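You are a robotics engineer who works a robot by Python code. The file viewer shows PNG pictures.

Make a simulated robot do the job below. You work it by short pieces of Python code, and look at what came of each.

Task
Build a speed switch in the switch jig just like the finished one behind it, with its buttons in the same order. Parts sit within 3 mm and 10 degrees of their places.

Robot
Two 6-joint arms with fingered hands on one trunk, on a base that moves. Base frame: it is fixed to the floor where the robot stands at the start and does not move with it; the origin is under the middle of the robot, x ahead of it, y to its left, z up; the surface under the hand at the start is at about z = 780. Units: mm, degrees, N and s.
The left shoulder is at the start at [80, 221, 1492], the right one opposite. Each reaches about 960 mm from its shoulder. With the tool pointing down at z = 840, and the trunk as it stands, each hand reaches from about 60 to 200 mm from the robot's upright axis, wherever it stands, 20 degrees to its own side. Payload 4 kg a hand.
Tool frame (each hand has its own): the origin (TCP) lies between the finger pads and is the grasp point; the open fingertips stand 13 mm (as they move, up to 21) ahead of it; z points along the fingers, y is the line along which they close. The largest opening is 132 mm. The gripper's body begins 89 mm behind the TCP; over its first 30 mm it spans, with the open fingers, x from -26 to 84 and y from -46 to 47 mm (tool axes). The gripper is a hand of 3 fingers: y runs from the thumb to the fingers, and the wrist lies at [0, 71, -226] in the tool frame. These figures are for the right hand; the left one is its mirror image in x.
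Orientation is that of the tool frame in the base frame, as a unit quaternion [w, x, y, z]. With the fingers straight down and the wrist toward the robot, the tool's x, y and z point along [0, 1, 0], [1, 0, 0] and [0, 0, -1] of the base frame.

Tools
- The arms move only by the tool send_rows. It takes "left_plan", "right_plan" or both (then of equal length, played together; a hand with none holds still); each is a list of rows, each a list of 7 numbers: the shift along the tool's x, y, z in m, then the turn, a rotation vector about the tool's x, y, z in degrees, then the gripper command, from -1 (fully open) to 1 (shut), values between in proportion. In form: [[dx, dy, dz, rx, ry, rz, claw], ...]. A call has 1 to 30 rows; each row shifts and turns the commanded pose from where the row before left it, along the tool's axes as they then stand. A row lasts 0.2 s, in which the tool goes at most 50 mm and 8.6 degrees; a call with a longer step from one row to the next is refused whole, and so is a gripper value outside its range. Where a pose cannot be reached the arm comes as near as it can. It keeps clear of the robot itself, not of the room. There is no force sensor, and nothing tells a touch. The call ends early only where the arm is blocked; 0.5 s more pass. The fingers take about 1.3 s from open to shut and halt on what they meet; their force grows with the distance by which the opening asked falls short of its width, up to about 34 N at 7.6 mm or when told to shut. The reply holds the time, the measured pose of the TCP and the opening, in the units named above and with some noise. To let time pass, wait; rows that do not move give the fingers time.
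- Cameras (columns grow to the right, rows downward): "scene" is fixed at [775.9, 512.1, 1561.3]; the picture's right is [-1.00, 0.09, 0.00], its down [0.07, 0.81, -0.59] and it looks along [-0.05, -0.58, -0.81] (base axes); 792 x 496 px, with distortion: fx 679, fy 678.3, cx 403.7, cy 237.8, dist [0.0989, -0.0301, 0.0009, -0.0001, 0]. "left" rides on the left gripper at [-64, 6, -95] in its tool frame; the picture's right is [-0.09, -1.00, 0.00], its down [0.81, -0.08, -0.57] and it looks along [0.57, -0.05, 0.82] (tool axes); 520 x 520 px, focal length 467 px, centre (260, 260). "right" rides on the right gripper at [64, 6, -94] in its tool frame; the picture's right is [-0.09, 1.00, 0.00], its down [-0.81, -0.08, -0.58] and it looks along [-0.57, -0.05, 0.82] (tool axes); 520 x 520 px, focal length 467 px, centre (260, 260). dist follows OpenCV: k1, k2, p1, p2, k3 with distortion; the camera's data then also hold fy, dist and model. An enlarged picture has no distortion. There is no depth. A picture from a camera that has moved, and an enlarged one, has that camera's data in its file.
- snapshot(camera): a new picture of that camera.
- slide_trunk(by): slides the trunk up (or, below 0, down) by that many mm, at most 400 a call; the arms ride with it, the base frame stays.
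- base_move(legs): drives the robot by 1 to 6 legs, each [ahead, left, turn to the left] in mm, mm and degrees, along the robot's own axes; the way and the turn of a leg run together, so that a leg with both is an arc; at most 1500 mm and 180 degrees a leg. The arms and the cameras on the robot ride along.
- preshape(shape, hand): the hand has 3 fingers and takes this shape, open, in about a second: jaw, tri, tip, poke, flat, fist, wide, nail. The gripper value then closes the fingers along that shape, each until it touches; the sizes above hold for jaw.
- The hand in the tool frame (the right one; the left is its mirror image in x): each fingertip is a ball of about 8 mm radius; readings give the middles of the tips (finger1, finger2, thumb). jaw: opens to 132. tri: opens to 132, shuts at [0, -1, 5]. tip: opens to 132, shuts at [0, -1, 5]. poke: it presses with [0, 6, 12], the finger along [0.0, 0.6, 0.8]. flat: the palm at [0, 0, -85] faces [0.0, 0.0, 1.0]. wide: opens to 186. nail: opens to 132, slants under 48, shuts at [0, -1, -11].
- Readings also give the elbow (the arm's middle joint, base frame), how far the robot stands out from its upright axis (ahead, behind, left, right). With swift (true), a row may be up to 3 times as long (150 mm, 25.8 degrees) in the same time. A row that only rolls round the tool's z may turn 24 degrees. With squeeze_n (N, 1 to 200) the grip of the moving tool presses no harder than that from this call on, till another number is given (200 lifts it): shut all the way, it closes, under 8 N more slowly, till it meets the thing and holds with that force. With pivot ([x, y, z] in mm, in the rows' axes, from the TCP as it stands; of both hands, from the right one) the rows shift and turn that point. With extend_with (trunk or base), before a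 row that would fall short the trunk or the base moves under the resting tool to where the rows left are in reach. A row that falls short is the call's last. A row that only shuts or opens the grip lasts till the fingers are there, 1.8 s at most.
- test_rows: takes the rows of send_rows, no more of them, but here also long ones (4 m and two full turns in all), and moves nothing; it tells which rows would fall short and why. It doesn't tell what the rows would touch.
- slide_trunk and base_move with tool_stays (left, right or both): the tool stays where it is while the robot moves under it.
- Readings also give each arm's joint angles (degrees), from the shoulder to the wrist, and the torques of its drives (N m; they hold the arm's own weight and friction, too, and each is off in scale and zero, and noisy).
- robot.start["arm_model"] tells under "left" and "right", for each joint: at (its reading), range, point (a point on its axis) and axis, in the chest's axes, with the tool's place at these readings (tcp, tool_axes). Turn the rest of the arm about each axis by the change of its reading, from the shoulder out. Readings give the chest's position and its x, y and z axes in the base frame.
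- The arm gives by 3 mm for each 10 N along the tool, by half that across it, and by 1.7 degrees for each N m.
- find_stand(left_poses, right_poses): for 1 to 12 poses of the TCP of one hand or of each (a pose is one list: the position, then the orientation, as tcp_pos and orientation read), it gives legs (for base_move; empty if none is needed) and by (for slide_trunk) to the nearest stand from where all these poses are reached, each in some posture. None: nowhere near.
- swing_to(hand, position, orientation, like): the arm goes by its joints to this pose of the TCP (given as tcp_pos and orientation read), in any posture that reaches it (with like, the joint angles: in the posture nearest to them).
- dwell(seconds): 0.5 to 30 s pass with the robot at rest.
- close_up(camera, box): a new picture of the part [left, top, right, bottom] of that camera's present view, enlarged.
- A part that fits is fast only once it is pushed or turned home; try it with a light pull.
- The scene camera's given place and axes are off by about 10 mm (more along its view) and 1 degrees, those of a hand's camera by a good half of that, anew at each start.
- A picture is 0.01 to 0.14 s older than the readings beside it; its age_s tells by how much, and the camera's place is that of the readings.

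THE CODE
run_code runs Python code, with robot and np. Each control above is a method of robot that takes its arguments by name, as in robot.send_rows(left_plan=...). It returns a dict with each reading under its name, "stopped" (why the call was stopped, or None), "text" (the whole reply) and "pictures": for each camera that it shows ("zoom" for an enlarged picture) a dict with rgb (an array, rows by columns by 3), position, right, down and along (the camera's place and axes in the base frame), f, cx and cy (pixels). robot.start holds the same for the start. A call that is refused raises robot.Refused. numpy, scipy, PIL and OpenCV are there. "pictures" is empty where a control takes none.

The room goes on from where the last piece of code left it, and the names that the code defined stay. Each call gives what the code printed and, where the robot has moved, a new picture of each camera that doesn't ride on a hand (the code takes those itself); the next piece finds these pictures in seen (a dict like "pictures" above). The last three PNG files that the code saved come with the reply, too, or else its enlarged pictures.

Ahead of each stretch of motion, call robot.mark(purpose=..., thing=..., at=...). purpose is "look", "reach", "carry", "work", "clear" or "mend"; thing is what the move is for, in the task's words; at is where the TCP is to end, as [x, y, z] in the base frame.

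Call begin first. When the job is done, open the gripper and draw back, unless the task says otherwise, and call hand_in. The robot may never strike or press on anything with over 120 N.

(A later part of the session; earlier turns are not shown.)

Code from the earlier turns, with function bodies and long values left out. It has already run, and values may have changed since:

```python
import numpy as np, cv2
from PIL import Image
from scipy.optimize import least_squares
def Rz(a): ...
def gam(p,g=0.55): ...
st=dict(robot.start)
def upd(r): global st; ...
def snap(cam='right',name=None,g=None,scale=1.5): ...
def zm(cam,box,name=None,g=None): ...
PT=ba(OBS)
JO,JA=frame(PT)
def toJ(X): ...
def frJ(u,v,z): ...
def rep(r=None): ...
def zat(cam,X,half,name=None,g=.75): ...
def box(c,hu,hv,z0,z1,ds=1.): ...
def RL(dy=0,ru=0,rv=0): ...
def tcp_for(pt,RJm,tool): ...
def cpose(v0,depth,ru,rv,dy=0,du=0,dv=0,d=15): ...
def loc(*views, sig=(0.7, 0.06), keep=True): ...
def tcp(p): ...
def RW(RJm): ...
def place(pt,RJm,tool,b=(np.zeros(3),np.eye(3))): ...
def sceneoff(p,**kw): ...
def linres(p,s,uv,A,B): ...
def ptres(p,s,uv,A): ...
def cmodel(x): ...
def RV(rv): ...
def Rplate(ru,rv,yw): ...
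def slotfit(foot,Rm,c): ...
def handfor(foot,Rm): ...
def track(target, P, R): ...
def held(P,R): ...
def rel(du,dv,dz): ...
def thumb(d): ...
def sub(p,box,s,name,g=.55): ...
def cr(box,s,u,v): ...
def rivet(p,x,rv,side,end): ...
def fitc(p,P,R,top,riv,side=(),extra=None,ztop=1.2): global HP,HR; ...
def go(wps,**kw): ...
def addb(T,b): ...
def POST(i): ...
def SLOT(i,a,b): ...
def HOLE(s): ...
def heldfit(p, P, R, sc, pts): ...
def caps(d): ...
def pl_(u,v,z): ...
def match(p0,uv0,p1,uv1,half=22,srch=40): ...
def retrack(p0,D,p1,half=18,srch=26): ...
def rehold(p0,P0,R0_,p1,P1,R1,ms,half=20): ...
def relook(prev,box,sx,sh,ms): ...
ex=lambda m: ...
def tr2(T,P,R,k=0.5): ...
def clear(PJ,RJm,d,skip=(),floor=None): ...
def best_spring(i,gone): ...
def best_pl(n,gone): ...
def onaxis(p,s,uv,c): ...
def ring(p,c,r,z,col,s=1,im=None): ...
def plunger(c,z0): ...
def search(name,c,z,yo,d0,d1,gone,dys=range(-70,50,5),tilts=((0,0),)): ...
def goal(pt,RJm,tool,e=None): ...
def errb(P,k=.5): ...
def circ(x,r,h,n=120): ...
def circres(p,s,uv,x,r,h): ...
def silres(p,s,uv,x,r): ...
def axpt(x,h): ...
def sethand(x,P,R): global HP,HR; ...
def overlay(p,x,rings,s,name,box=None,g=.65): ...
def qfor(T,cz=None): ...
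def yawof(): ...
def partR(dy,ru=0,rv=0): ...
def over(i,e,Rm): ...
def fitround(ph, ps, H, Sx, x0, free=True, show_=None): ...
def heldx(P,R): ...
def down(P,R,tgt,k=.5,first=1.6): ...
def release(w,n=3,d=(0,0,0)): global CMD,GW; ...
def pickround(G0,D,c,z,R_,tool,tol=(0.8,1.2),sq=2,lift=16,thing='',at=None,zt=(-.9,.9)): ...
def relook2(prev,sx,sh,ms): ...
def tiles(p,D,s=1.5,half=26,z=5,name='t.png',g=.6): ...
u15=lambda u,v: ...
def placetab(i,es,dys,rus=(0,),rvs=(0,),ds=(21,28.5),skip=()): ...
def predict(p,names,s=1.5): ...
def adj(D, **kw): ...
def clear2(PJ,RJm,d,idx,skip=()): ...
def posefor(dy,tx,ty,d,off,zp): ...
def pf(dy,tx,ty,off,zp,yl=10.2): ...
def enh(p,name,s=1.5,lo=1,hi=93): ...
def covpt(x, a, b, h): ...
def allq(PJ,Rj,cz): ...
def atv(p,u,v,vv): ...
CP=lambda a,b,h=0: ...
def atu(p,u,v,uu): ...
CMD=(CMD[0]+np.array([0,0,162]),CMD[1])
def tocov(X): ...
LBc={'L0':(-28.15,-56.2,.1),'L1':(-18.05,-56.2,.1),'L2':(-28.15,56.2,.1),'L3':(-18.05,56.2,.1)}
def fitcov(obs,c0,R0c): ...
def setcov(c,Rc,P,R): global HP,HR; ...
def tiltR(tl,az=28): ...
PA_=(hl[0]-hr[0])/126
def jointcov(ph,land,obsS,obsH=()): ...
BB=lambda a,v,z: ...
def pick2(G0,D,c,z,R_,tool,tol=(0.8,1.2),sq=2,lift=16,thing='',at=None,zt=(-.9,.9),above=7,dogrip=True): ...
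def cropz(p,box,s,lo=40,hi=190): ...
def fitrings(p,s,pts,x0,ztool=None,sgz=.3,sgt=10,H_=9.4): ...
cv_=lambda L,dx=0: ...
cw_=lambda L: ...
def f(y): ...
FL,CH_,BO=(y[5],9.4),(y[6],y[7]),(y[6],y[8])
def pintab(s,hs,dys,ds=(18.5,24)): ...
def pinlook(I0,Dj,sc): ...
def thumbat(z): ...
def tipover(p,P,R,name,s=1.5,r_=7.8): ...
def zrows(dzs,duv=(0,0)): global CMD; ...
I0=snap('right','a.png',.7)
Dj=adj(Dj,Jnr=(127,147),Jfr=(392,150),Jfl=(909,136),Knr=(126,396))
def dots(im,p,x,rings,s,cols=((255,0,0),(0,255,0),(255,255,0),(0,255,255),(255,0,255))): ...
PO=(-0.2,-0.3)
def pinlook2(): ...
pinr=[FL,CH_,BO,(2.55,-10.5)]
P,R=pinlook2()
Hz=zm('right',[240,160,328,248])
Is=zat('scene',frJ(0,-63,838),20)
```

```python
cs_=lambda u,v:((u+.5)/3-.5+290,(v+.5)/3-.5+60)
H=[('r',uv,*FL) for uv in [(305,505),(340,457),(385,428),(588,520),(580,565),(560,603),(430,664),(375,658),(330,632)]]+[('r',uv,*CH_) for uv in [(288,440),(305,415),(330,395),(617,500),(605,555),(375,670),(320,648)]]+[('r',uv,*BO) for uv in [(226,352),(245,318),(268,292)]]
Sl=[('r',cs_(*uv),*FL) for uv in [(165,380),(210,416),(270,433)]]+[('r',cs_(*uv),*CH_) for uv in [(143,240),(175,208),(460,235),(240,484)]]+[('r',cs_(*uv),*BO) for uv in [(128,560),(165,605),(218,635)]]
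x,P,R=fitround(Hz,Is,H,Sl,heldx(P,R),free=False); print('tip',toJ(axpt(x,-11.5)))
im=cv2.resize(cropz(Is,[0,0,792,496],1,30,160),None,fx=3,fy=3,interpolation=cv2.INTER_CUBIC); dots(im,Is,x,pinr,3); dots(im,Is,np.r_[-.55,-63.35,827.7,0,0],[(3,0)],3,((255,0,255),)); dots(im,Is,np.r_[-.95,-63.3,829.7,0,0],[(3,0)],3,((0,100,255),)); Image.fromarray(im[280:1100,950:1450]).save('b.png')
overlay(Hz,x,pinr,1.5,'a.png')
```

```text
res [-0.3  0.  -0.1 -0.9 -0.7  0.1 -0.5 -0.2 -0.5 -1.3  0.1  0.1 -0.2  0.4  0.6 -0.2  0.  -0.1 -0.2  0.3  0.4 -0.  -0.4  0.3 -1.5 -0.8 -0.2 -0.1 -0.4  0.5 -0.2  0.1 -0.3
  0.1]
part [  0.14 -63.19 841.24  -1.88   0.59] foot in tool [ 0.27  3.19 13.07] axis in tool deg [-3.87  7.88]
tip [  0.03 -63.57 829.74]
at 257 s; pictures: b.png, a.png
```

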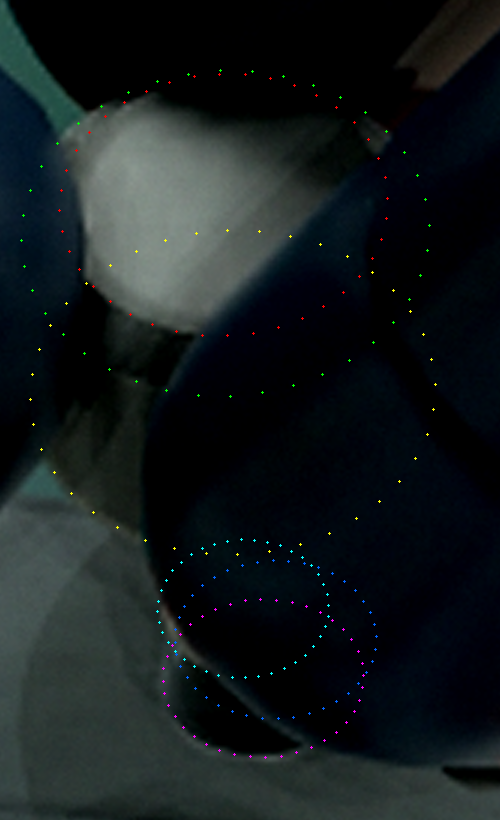

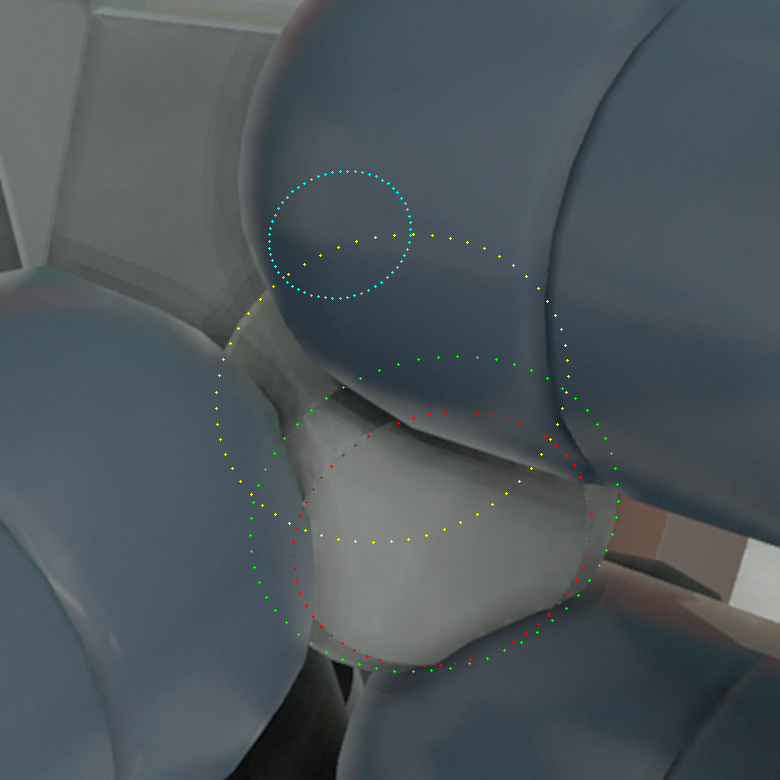

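```python
go([rel(-.85,.1,0),rel(-.85,.1,-2.5)],vmax=.9,acc=1.2,blend=0,extra=1)
P,R=pinlook2(); print(Rz(-JA)@(P-CMD[0]))
```

```text
t 258.6 tcpJ [  3.49 -63.84 852.4 ] err [ 1.05 -0.65 -3.22] [ 0.18  0.02 -0.19] w 0.0 tips [[11.9, 7.1, 4.8], [-11.7, 8.4, 6.3], [0.0, -7.9, 4.4]] q [2.2, -3.8, 0.0, 80.1, -5.4, -45.5, -165.5] chest z 1582.2
loc [ 0.42  0.1   0.05  0.02 -0.01  0.  ] res [0.2 0.2 0.8 0.8] tcpJ [  3.8  -61.82 851.87]
pin [ -1.25 -63.   839.46  -1.92   0.52]
[ 1.36  1.37 -3.75]
at 259 s; pictures: scene, a.png, b.png
```

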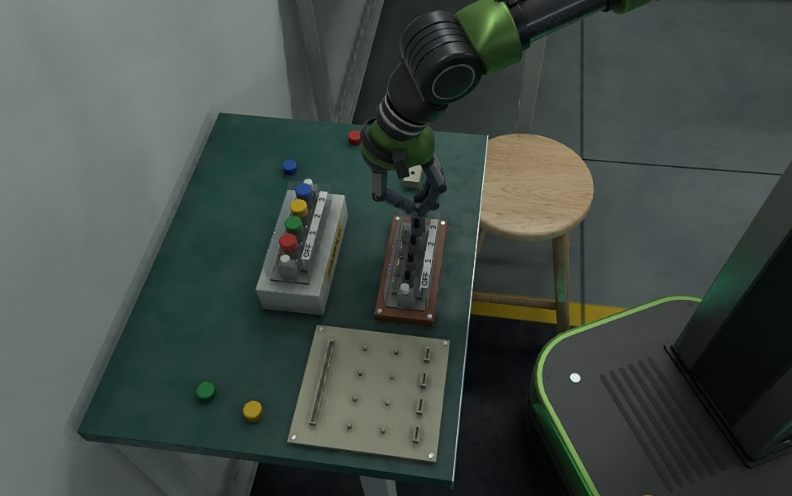

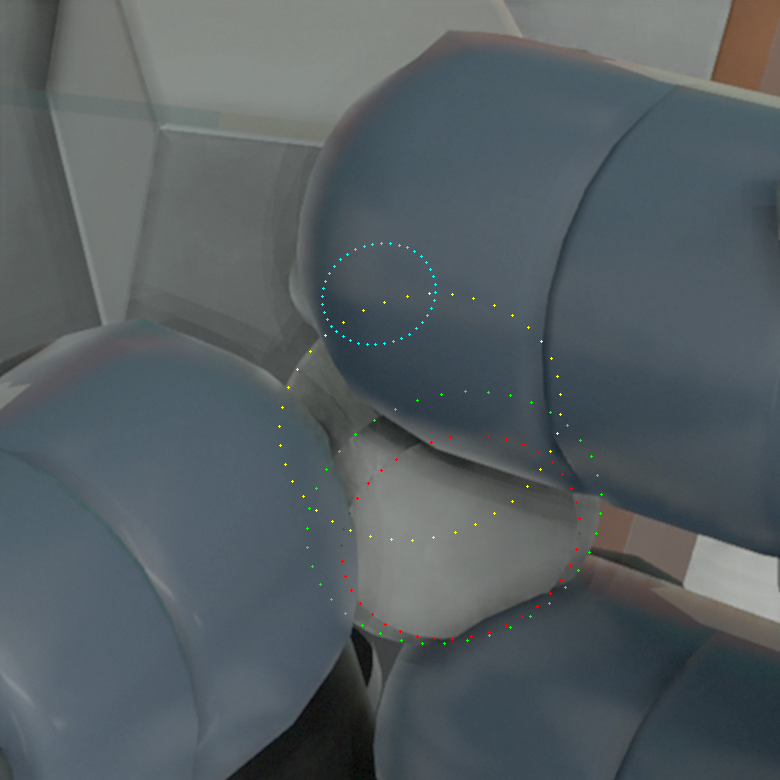

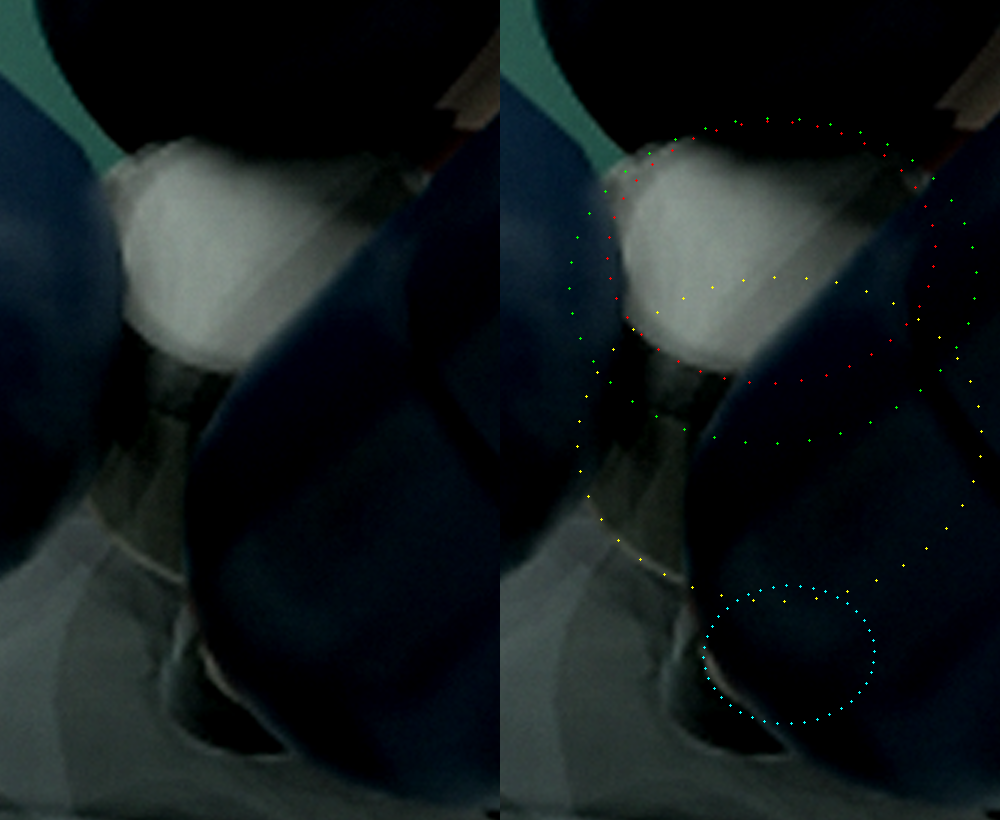

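```python
robot.mark(purpose='carry',thing='pin',at=[float(x) for x in frJ(4,-62,847.5)])
go([rel(.5,0,-.2),rel(.5,0,-4.0)],vmax=1.0,acc=1.0,blend=0,extra=1)
P,R=pinlook2(); print(Rz(-JA)@(P-CMD[0]))
```

```text
t 260.1 tcpJ [  2.92 -62.33 850.2 ] err [-0.02  0.86 -1.42] [ 0.18  0.02 -0.19] w 0.0 tips [[11.9, 7.1, 4.8], [-12.2, 8.9, 6.4], [0.0, -7.9, 4.4]] q [2.2, -3.5, 0.0, 79.1, -5.5, -44.7, -165.3] chest z 1582.2
loc [-1.17 -0.09 -0.52 -0.03  0.03 -0.02] res [0.4 0.3 0.5 0.8] tcpJ [  3.93 -61.59 847.67]
pin [ -1.14 -62.77 835.26  -1.88   0.59]
[ 0.99  1.6  -3.95]
at 260 s; pictures: scene, a.png, b.png
```

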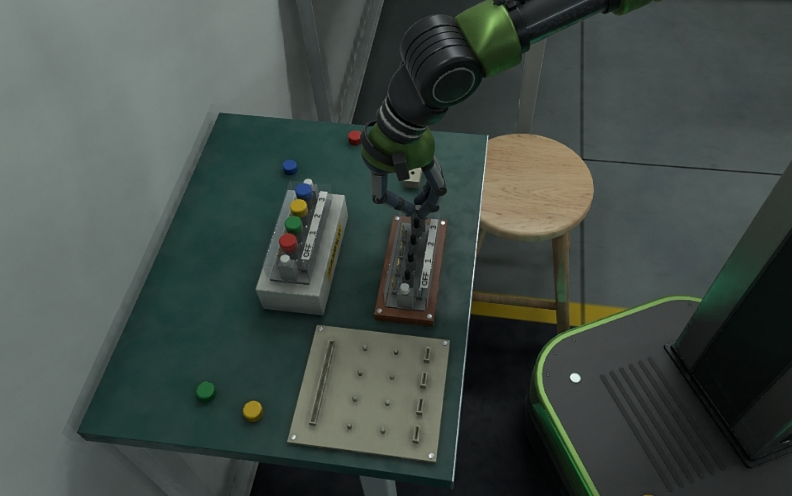

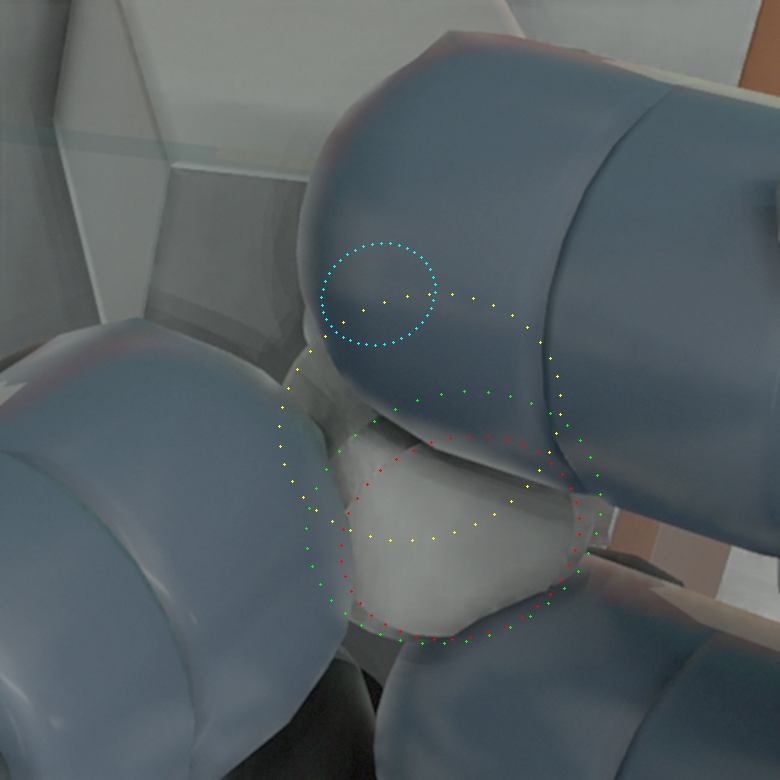

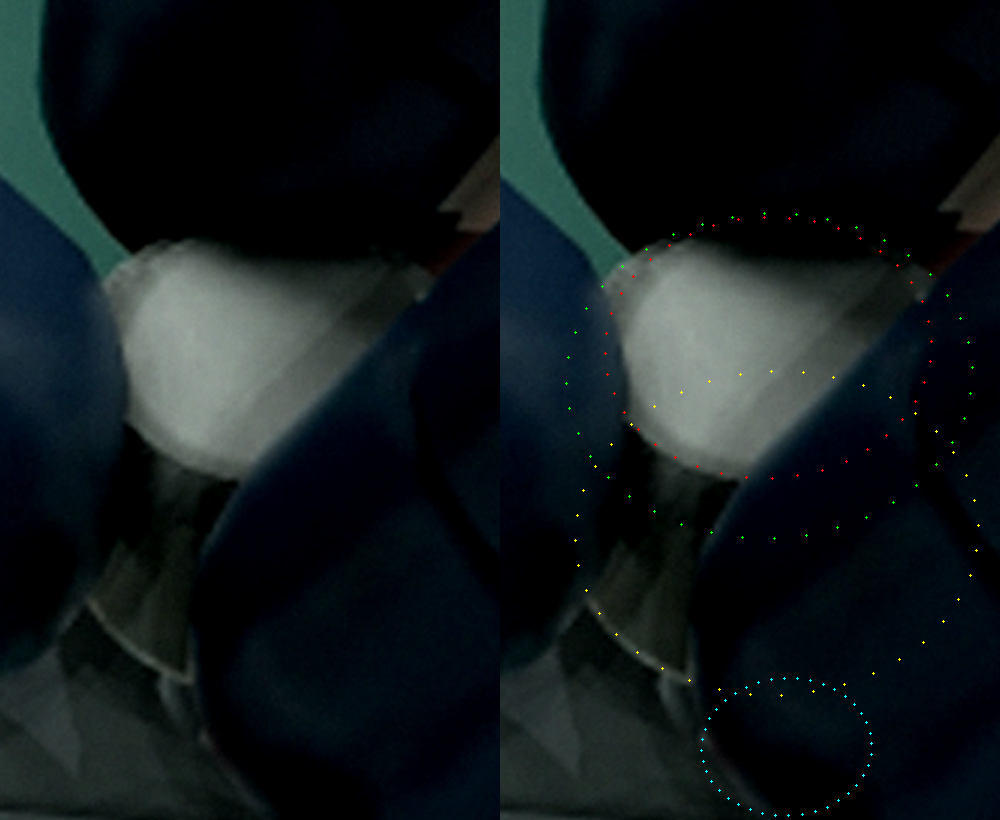

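```python
robot.mark(purpose='clear',thing='pin',at=[float(x) for x in CMD[0]])
release(8,d=(0,-.3,0))
I1=snap('right'); P,R=loc((I1,1,retrack(I0,list(Dj),I1,10,14)),keep=False,sig=(.9,.1))
xh=np.r_[-.7,-63.3,829.7,0,0]
Hz=zm('right',[225,145,335,255]); overlay(Hz,xh,pinr[:3],1.5,'a.png',g=.7); Is=zat('scene',frJ(0,-63,836),20); overlay(Is,xh,pinr[:3],1.5,'b.png')
```

```text
t 261.7 tcpJ [  4.59 -62.85 848.3 ] err [ 1.65  0.64 -3.32] [ 0.18  0.02 -0.19] w 8.7 tips [[11.4, 14.2, 4.7], [-12.2, 12.3, 6.4], [0.4, -13.1, 4.0]] q [2.4, -3.5, 0.0, 79.1, -5.3, -44.7, -165.7] chest z 1582.2
loc [-0.92 -0.48 -0.03  0.01  0.02  0.02] res [0.6 0.1 0.9 0.9] tcpJ [  4.57 -62.38 847.73]
at 262 s; pictures: scene, a.png, b.png
```

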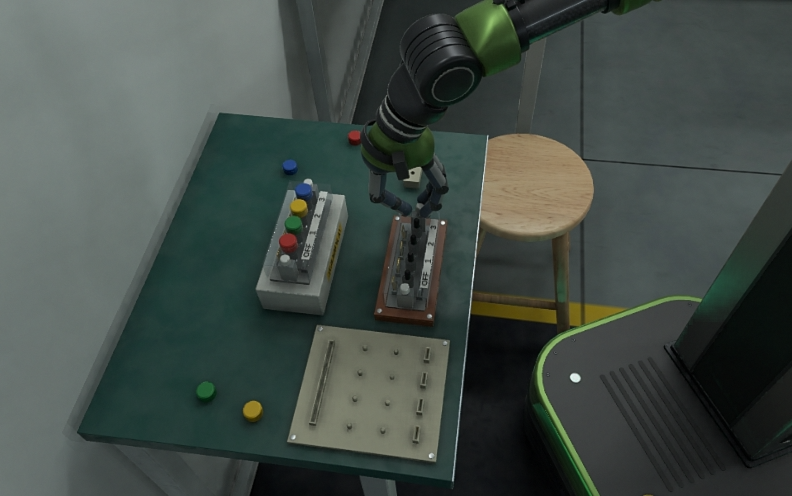

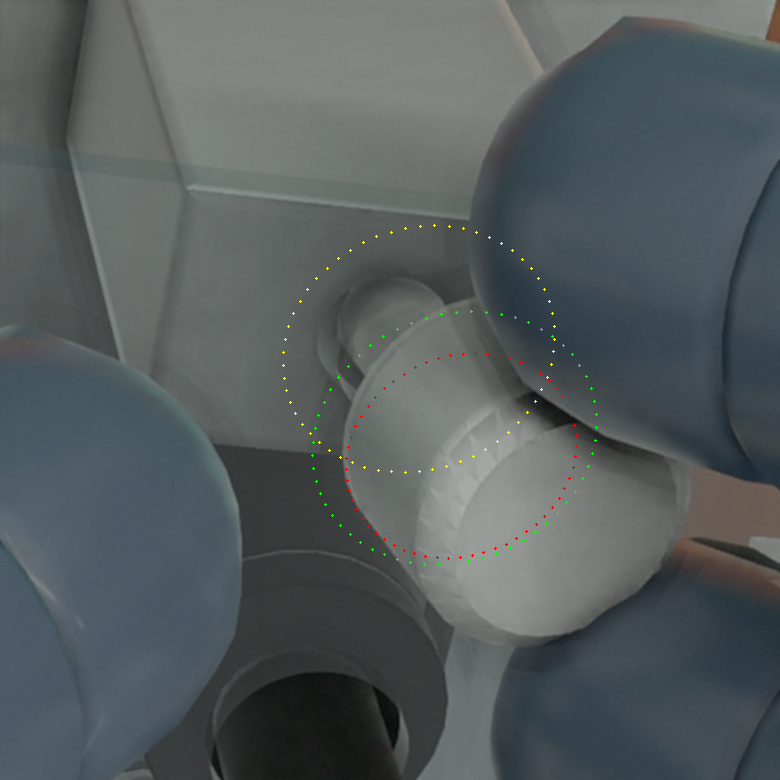

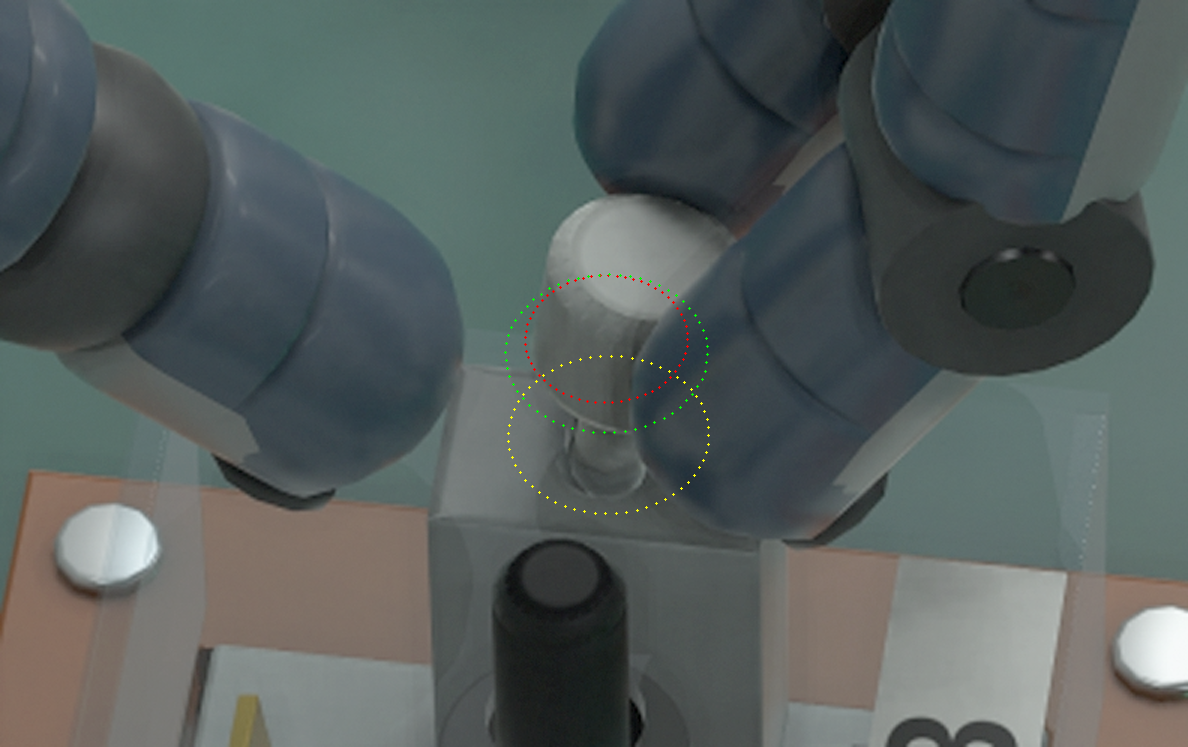

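```python
yh=RL(16)[:,1]
go([rel(*(yh*3.5+[0,0,-.4]))],vmax=1.8,acc=1.8,extra=1)
I1=snap('right'); P,R=loc((I1,1,retrack(I0,list(Dj),I1,10,14)),keep=False,sig=(.9,.1))
Hz=zm('right',[215,145,325,255]); overlay(Hz,xh,pinr[:3],1.5,'a.png',g=.7); Is=zat('scene',frJ(0,-63,836),20); overlay(Is,xh,pinr[:3],1.5,'b.png')
```

```text
t 263.3 tcpJ [  1.38 -64.45 849.8 ] err [ 1.8   0.   -1.42] [ 0.18  0.02 -0.19] w 7.4 tips [[12.1, 11.9, 4.7], [-11.8, 12.1, 6.4], [0.4, -13.1, 4.0]] q [2.2, -4.0, 0.0, 79.4, -5.5, -44.7, -165.3] chest z 1582.2
loc [ 0.38 -0.17 -1.09 -0.02 -0.01 -0.04] res [0.4 0.5 0.5 0.4] tcpJ [  1.15 -62.86 847.52]
at 263 s; pictures: scene, a.png, b.png
```

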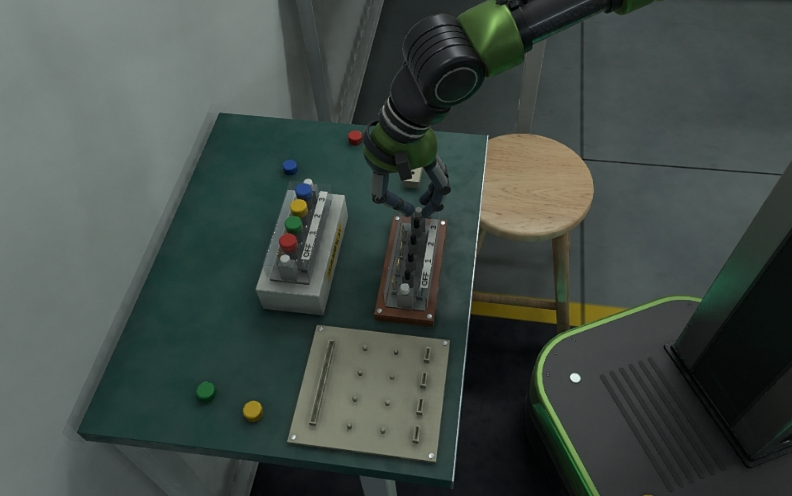

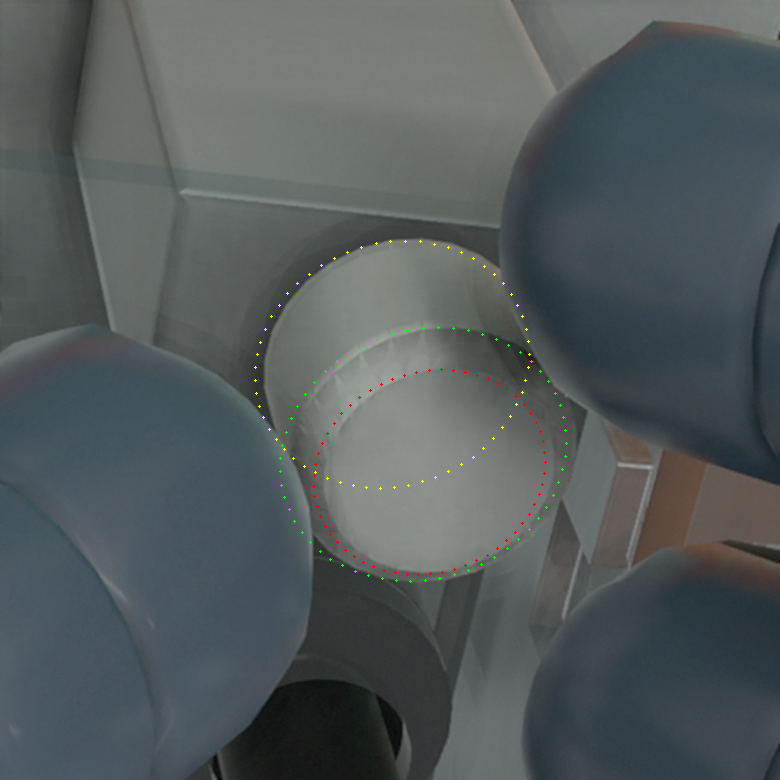

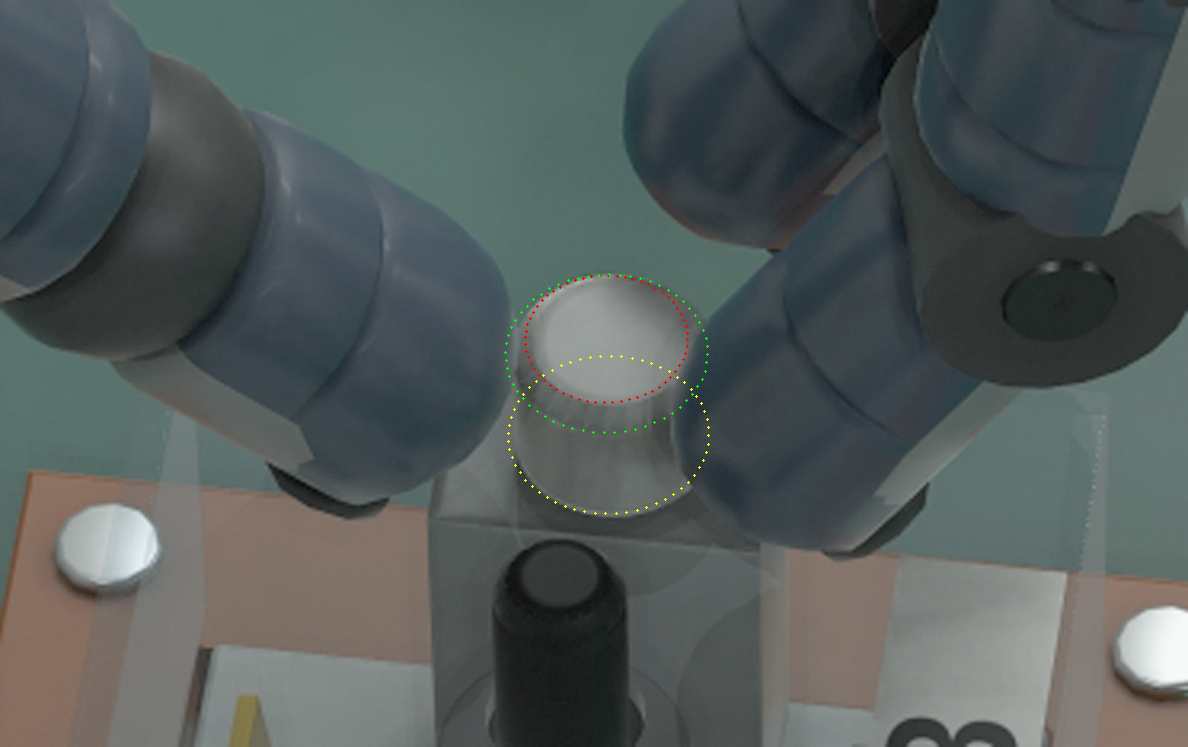

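```python
RJh=Rz(-JA)@CMD[1]; e=Rz(-JA)@(P-CMD[0]); print(e)
c=np.array([-1.0,-63.3])
robot.mark(purpose='work',thing='pin',at=[float(x) for x in thumbat(844.3)[0]])
go([rel(0,0,9),thumbat(853),thumbat(849.5)],vmax=7,acc=4,blend=3,quiet=True)
tq0=np.array(st['right_joint torques'])
go([thumbat(844.3)],vmax=2,acc=2,extra=1); print(np.array(st['right_joint torques'])-tq0)
Is=zat('scene',frJ(0,-63,838),26); overlay(Is,xh,pinr[:3],1.,'b.png')
Zr=zat('scene',PT['red'],22,'a.png',.7); Zb_=zat('scene',frJ(208,-150,790),30,'c.png',.7)
```

```text
[ 1.58  1.59 -3.7 ]
t 265.9 tcpJ [-13.35 -68.23 855.5 ] err [2.57 0.63 1.43] [ 0.27 -0.3  -0.11] w 7.9 tips [[12.1, 11.9, 4.7], [-11.8, 12.1, 6.4], [0.3, -11.8, 3.1]] q [1.7, -6.7, 0.0, 83.2, -5.8, -45.5, -164.8] chest z 1581.1
[ 0.09 -3.46  0.27 -4.9   0.24 -0.92  0.07]
at 266 s; pictures: scene, b.png, a.png, c.png
```

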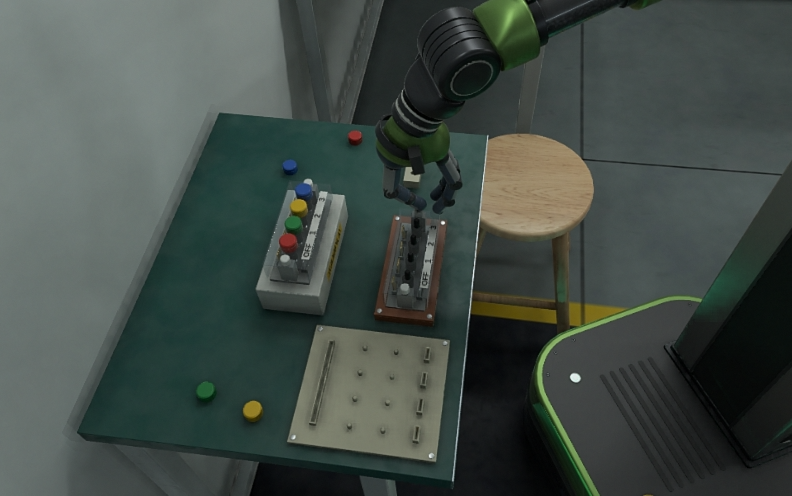

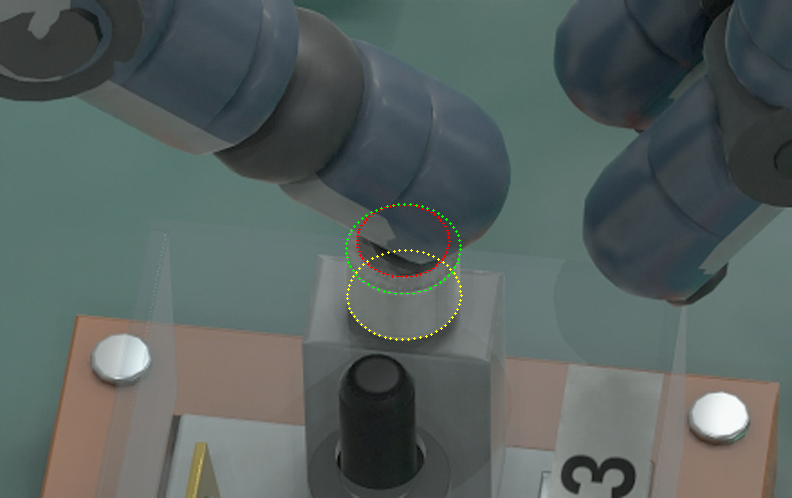

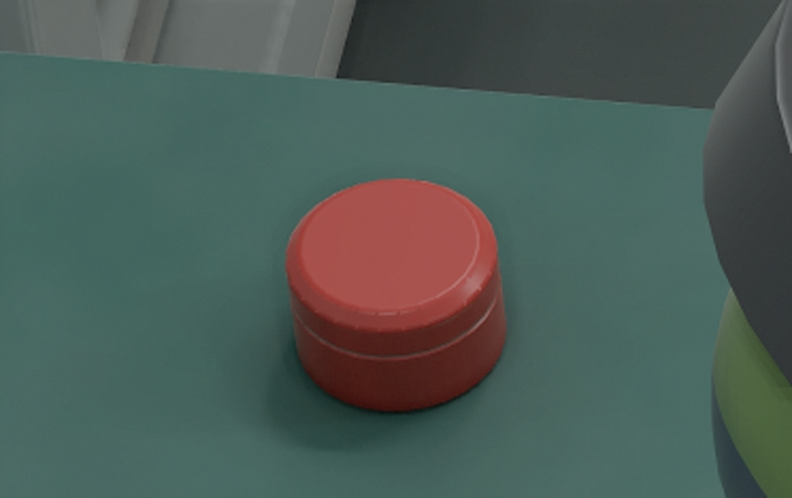

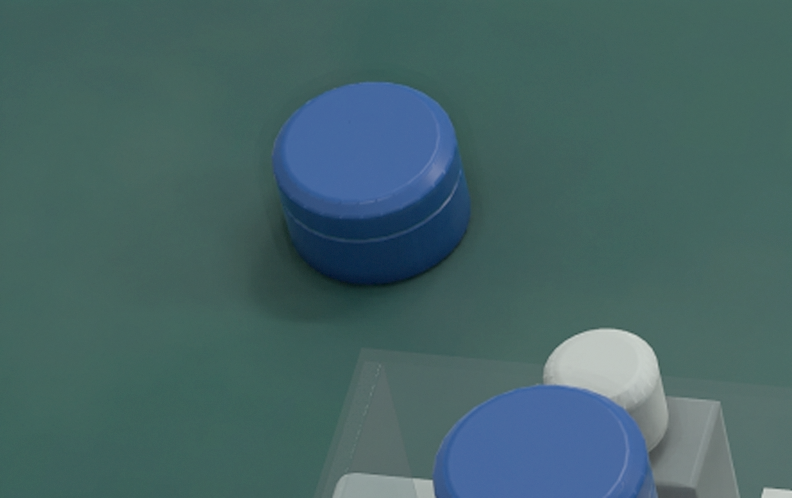

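```python
def f(y):
    rc,Hc,rf,hc=y[4:8]; out=[]
    for p,c,cen,Lf,Lc,Lb in((Zr,y[0:2],(391,246),[(301,250),(480,240),(390,313),(395,181)],[(286,262),(499,250),(385,330)],[(294,335),(508,325),(400,411)]),(Zb_,y[2:4],(363,143),[(286,150),(440,135),(362,203)],[(273,165),(460,150),(360,219)],[(287,230),(470,212),(375,283)])):
        x=np.r_[c,779.7,0,0]; out+=list(ptres(p,1,cen,axpt(x,Hc)))+[circres(p,1,uv,x,rf,Hc) for uv in Lf]+[circres(p,1,uv,x,rc,hc) for uv in Lc]+[circres(p,1,uv,x,rc,0) for uv in Lb]
    return np.array(out)/.12
s=least_squares(f,[125,-237,212,-160,11,13,9,11.5]); print(s.x,np.round(s.fun,1))
CAP={'red':s.x[0:2].copy(),'blue':s.x[2:4].copy()}; CR,CHt,CRF,CHC=s.x[4:8]
capr=[(CRF,CHt),(CR,CHC),(CR,0)]
# sample: pin head bottom gives the cover's top, caps' top from their spacing
Zs=zat('scene',frJ(128,40,865),40,'a.png',.7); Zs2=zat('scene',frJ(128,-40,865),40,'b.png',.7)
```

```text
[ 126.1  -238.9   215.   -164.15   11.12   12.47    9.3    11.45] [-0.1  0.5  0.  -0.6  1.4  1.2 -1.4 -0.1 -1.2  1.   0.1  1.6  0.2  0.8 -0.9 -1.2  1.2 -1.3  2.9 -0.2  1.4 -2.5 -0.4]
at 266 s; pictures: a.png, b.png
```

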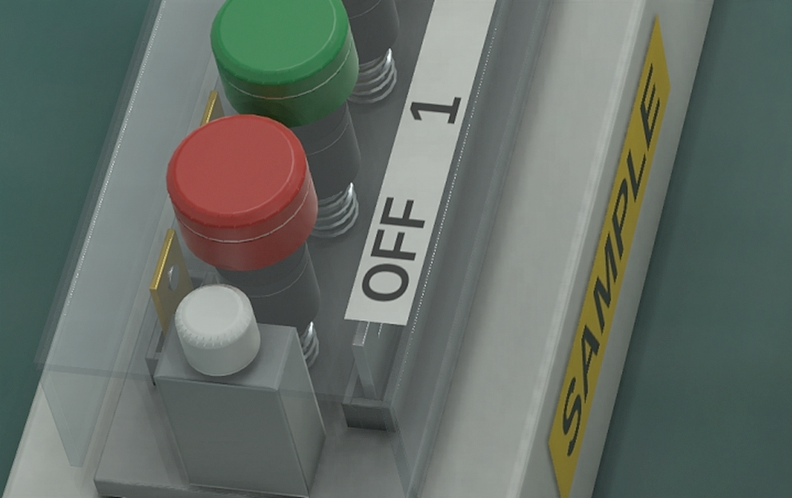

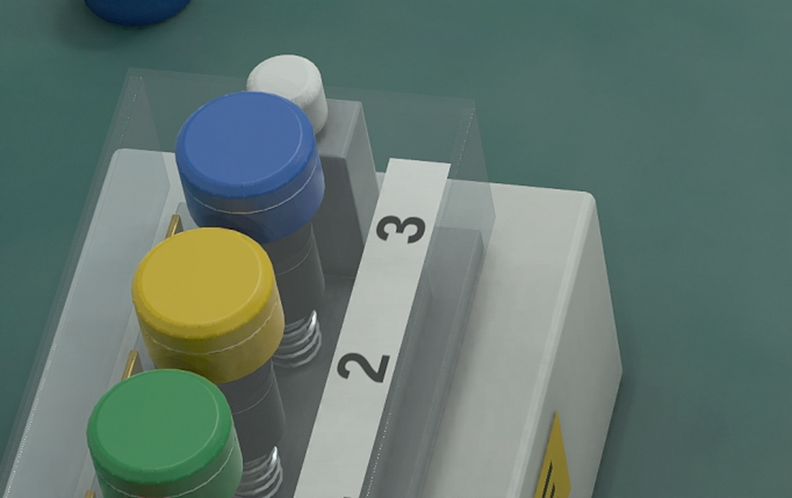

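```python
def f(y):
    X=lambda a,b,h:frJ(*(np.array([y[0],y[1],y[3]])+Rz(y[2])@np.array([a,b,h])))
    O=[(Zs,(344,319),X(*LBc['L3'])),(Zs,(406,325),X(*LBc['L2'])),(Zs,(34,364),X(28.8,70.1,0)),(Zs,(215,311),X(0,63,y[4])),(Zs,(236,170),X(0,42,y[5])),
       (Zs2,(389,158),X(*LBc['L1'])),(Zs2,(451,164),X(*LBc['L0'])),(Zs2,(129,68),X(28.8,-70.1,0)),(Zs2,(473,100),X(-28.8,-70.1,0)),(Zs2,(284,77),X(0,-63,y[4])),(Zs2,(246,141),X(0,-42,y[6])),(Zs2,(203,278),X(0,-14,y[7])),(Zs2,(159,421),X(0,14,y[8]))]
    return np.concatenate([ptres(p,1,uv,Q) for p,uv,Q in O])/.15
s=least_squares(f,[128,0,0,860,9.4,16,16,16,16]); print(s.x,np.round(s.fun,1)); SAMP=s.x
cz=st['chest position'][2]
for nm,c in (('red',CAP['red']),('blue',CAP['blue']),('yellow',(162.8,226.6)),('green',(226.1,209.9))):
    for cz_ in (1582,1500,1420,1350,1320):
        print(nm,cz_,[(dy,[np.round(q[[1,3,4,5,6]]).astype(int).tolist() for q in allq((*c,795),RL(dy),cz_) if q[5]<0]) for dy in(-30,-10,15)])
for cz_ in (1420,1350,1320):
    print('jig',cz_,[[np.round(q).astype(int).tolist() for q in allq((0,v,z),RL(0),cz_) if q[5]<0] for v,z in((-42,850),(-42,900),(42,900))])
```

```text
[150.14  -0.48   0.02 867.     9.32  17.72  18.39  18.68  18.74] [ 1.2  0.5  1.8  1.1 -0.  -2.1 -2.  -1.1  0.9 -0.3  1.8  0.3  1.2 -0.  -0.4 -0.4  1.1 -0.8 -1.6  1.8 -2.2  0.5 -1.2  0.3 -0.6  0.2]
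red 1582 [(-30, [[13, 46, -44, -32, -114]]), (-10, [[11, 49, -20, -22, -153]]), (15, [[12, 48, 30, -24, 138]])]
red 1500 [(-30, [[5, 72, -30, -47, -131]]), (-10, [[4, 74, -11, -39, -163]]), (15, [[4, 74, 18, -40, 151]])]
red 1420 [(-30, [[3, 89, -25, -59, -139]]), (-10, [[1, 91, -9, -52, -166]]), (15, [[2, 90, 15, -54, 157]])]
red 1350 [(-30, [[3, 100, -23, -70, -144]]), (-10, [[2, 102, -8, -64, -168]]), (15, [[2, 102, 13, -65, 160]])]
red 1320 [(-30, [[4, 104, -22, -74, -146]]), (-10, [[2, 106, -8, -69, -169]]), (15, [[3, 106, 13, -70, 161]])]
blue 1582 [(-30, []), (-10, []), (15, [])]
blue 1500 [(-30, [[25, 45, -39, -44, -116]]), (-10, [[22, 49, -23, -35, -146]]), (15, [[21, 50, 11, -32, 164]])]
blue 1420 [(-30, [[19, 67, -31, -58, -128]]), (-10, [[17, 71, -17, -50, -154]]), (15, [[16, 71, 8, -48, 168]])]
blue 1350 [(-30, [[18, 80, -28, -69, -135]]), (-10, [[16, 83, -14, -61, -158]]), (15, [[16, 84, 7, -60, 170]])]
blue 1320 [(-30, [[19, 85, -27, -73, -137]]), (-10, [[17, 87, -14, -66, -159]]), (15, [[16, 88, 6, -65, 170]])]
yellow 1582 [(-30, []), (-10, []), (15, [])]
yellow 1500 [(-30, []), (-10, []), (15, [])]
yellow 1420 [(-30, []), (-10, []), (15, [])]
yellow 1350 [(-30, []), (-10, [[51, 24, -40, -58, -105]]), (15, [[42, 41, -26, -50, -138]])]
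yellow 1320 [(-30, []), (-10, [[47, 37, -37, -65, -112]]), (15, [[41, 49, -24, -56, -142]])]
green 1582 [(-30, []), (-10, []), (15, [])]
green 1500 [(-30, []), (-10, []), (15, [])]
green 1420 [(-30, []), (-10, []), (15, [])]
green 1350 [(-30, []), (-10, []), (15, [])]
green 1320 [(-30, []), (-10, []), (15, [[53, 26, -24, -44, -142]])]
jig 1420 [[[-7, -9, 0, 110, -24, -69, -142]], [[-7, -7, 0, 117, -23, -77, -145]], [[-17, 1, 0, 108, -28, -80, -136]]]
jig 1350 [[[-7, -6, 0, 120, -23, -80, -147]], [[-7, -3, 0, 126, -22, -88, -150]], [[-17, 5, 0, 117, -28, -91, -142]]]
jig 1320 [[[-7, -5, 0, 124, -22, -85, -149]], [[-7, -1, 0, 129, -22, -93, -152]], [[-17, 7, 0, 119, -28, -95, -144]]]
at 266 s; pictures: none, as the robot has not moved
```

```python
for nm in CAP: PT[nm]=frJ(*CAP[nm],779.7+CHt)
CPT=(0,1.6,5.1); Rk_=RL(-20)@RV([-2.3,0,0]); EB=np.array([1.6,1.2,-3.6])
robot.mark(purpose='reach',thing='red cap',at=[float(x) for x in goal([*CAP['red'],790.3],Rk_,CPT,np.zeros(3))[0]])
go([rel(0,0,16),(frJ(25,-135,866),RW(RL(2)@RV([-6,0,0]))),goal([CAP['red'][0]-12,CAP['red'][1]+12,838],Rk_,CPT),goal([*CAP['red'],818],Rk_,CPT)],w=26,wspan=(.15,.7),squeeze=30)
r=upd(robot.slide_trunk(by=-262,tool_stays='right')); print(r['text'][:260]); rep(r)
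G0=snap('right','a.png',.7); Sx=zat('scene',PT['red'],45,'b.png',.7)
print(predict(G0,['red','blue','bk0','bk1','Jfr']))
```

```text
t 268.4 tcpJ [ 128.69 -240.72  825.7 ] err [ 2.5  -0.   -0.93] [0.08 0.31 0.09] w 25.6 tips [[12.1, 21.3, 5.2], [-11.8, 21.4, 4.6], [-0.8, -21.9, 3.9]] q [27.2, 9.0, 0.0, 59.1, -22.9, -34.7, -143.5] chest z 1582.7
time: 272.8
left_tcp_pos: [489.5, 767.6, 888.9]
left_orientation: [0.1, 0.191, 0.86, 0.463]
left_grip_width: 131.7
left_shape: tip
left_fingertips: [[-11.5, 73.7, 5.1], [11.5, 73.7, 4.9], [0.6, -74.9, 3.8]]
left_joint angles: [49.9, 5.3, 0.0, 111.5, -0.2, -100
t 272.8 tcpJ [ 128.09 -240.35  825.9 ] err [ 1.89  0.37 -0.73] [ 0.14 -0.1   0.24] w 25.6 tips [[12.1, 21.3, 5.2], [-11.8, 21.4, 4.6], [-0.8, -21.9, 3.9]] q [27.2, 5.0, 0.0, 108.7, -13.1, -78.2, -159.9] chest z 1322.1
{'red': (np.float64(411.8), np.float64(267.7)), 'blue': (np.float64(245.6), np.float64(587.5))}
at 273 s; pictures: scene, a.png, b.png
```

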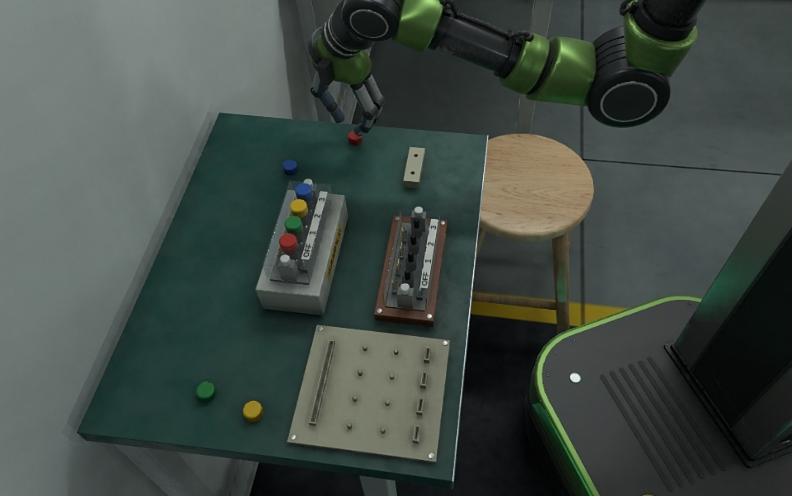

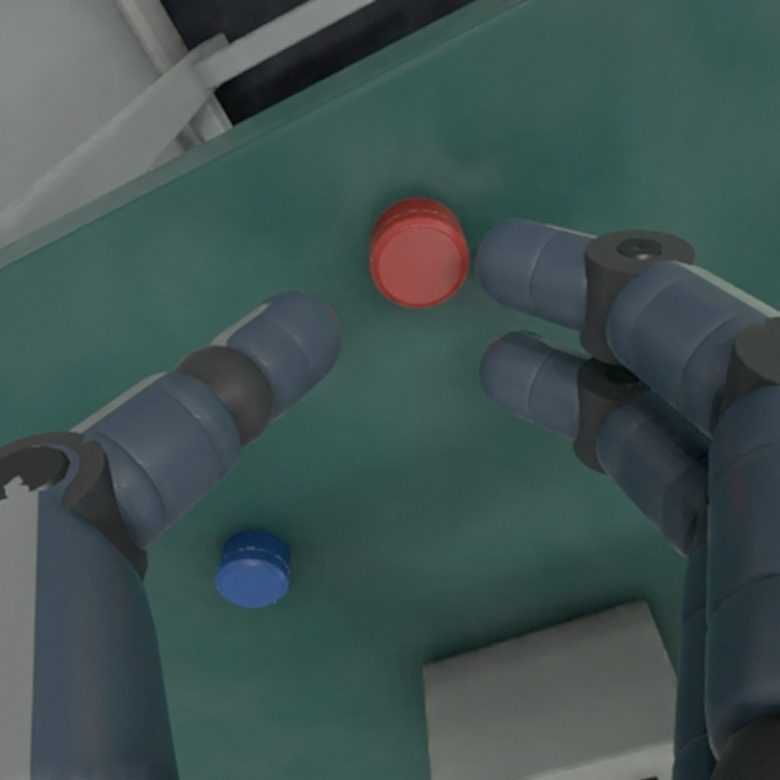

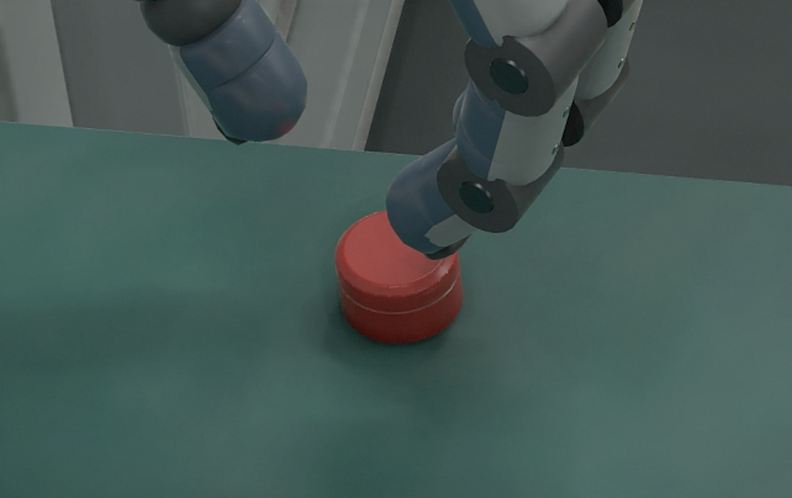

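```python
import inspect
print(CAP, capr, CPT, EB, PO, PA_)
print({k:np.round(toJ(v),1) for k,v in PT.items()})
```

```text
{'red': array([ 126.1, -238.9]), 'blue': array([ 215.  , -164.15])} [(np.float64(9.302153220263834), np.float64(12.473460692595198)), (np.float64(11.119925603166543), np.float64(11.452585115868452)), (np.float64(11.119925603166543), 0)] (0, 1.6, 5.1) [ 1.6  1.2 -3.6] (-0.2, -0.3) 0.005838801543609435
{'Hl': array([  0. ,  63. , 827.6]), 'Hl2': array([  0.4,  63.5, 827.8]), 'Hr': array([  0. , -63. , 827.8]), 'Jfl': array([ 33.1,  77. , 796.1]), 'Jfr': array([ 33. , -77.2, 796.1]), 'Jnl': array([-33. ,  77.1, 795.9]), 'Jnr': array([-33. , -77.1, 795.8]), 'Kfl': array([107.1, 252.1, 786.1]), 'Kfr': array([107.1, 107.5, 786.1]), 'Knl': array([-56.6, 252.3, 786.8]), 'Knr': array([-56.9, 108. , 786.1]), 'PA': array([ 50.2, 179.2, 818. ]), 'PB': array([ 74.3, 208.2, 818. ]), 'PC': array([ 18. , 165.7, 817.9]), 'PD': array([ -0.2, 220.3, 818. ]), 'Tnr': array([ -83.8, -278.6,  773.8]), 'b1': array([ 87.2, 142. , 804.9]), 'b2': array([ 87.1, 170.1, 805. ]), 'b3': array([ 87.1, 198.4, 804.5]), 'ca': array([ 20.8,  31.3, 827.8]), 'cb': array([ 20.2,  48.8, 820.1]), 'g0': array([ 42.9, 129.2, 791.5]), 'g1': array([  3.2, 129.1, 791. ]), 'g2': array([  3.2, 162.9, 790.9]), 'g3': array([  3.3, 196.9, 791. ]), 'green': array([226.1, 209.9, 791.9]), 'p0': array([ -0. , -42.1, 820.9]), 'p1': array([ -0. , -14. , 821.1]), 'p2': array([ -0.1,  13.9, 821. ]), 'p3': array([ -0. ,  41.9, 821.1]), 'pegA': array([ 43.1, 162.8, 791.2]), 'pegB': array([ 43.2, 197.1, 792. ]), 'pin1': array([  22.7, -167.8,  804.6]), 'pin2': array([  22.7, -203.5,  804.6]), 'q2': array([  0.3,  14.3, 821.2]), 'q3': array([  0.4,  42.3, 821.3]), 'red': array([ 126.1, -238.9,  792.2]), 's0': array([-15.9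, 142.6, 799.3]), 's1': array([-16.9, 167.4, 799.2]), 's2': array([-10.8, 195.4, 799.1]), 's3': array([ 15.1, 192.2, 799.5]), 'sa': array([ 21.5,  19.8, 810. ]), 'sb': array([ 13.8,  23.8, 804. ]), 'yellow': array([162.8, 226.6, 791.5]), 'g4': array([ 43.2, 230.9, 791.2]), 'g5': array([  3.3, 230.8, 791. ]), 'bk1': array([  34.6, -150.5,  795.2]), 'bk0': array([  34.6, -220.2,  795.2]), 'bk2': array([  10.9, -150.6,  795.2]), 'bk3': array([  10.9, -220.2,  795.2]), 'ph1': array([  22.7, -167.8,  795.2]), 'blue': array([ 215. , -164.1,  792.2])}
at 273 s; pictures: none, as the robot has not moved
```

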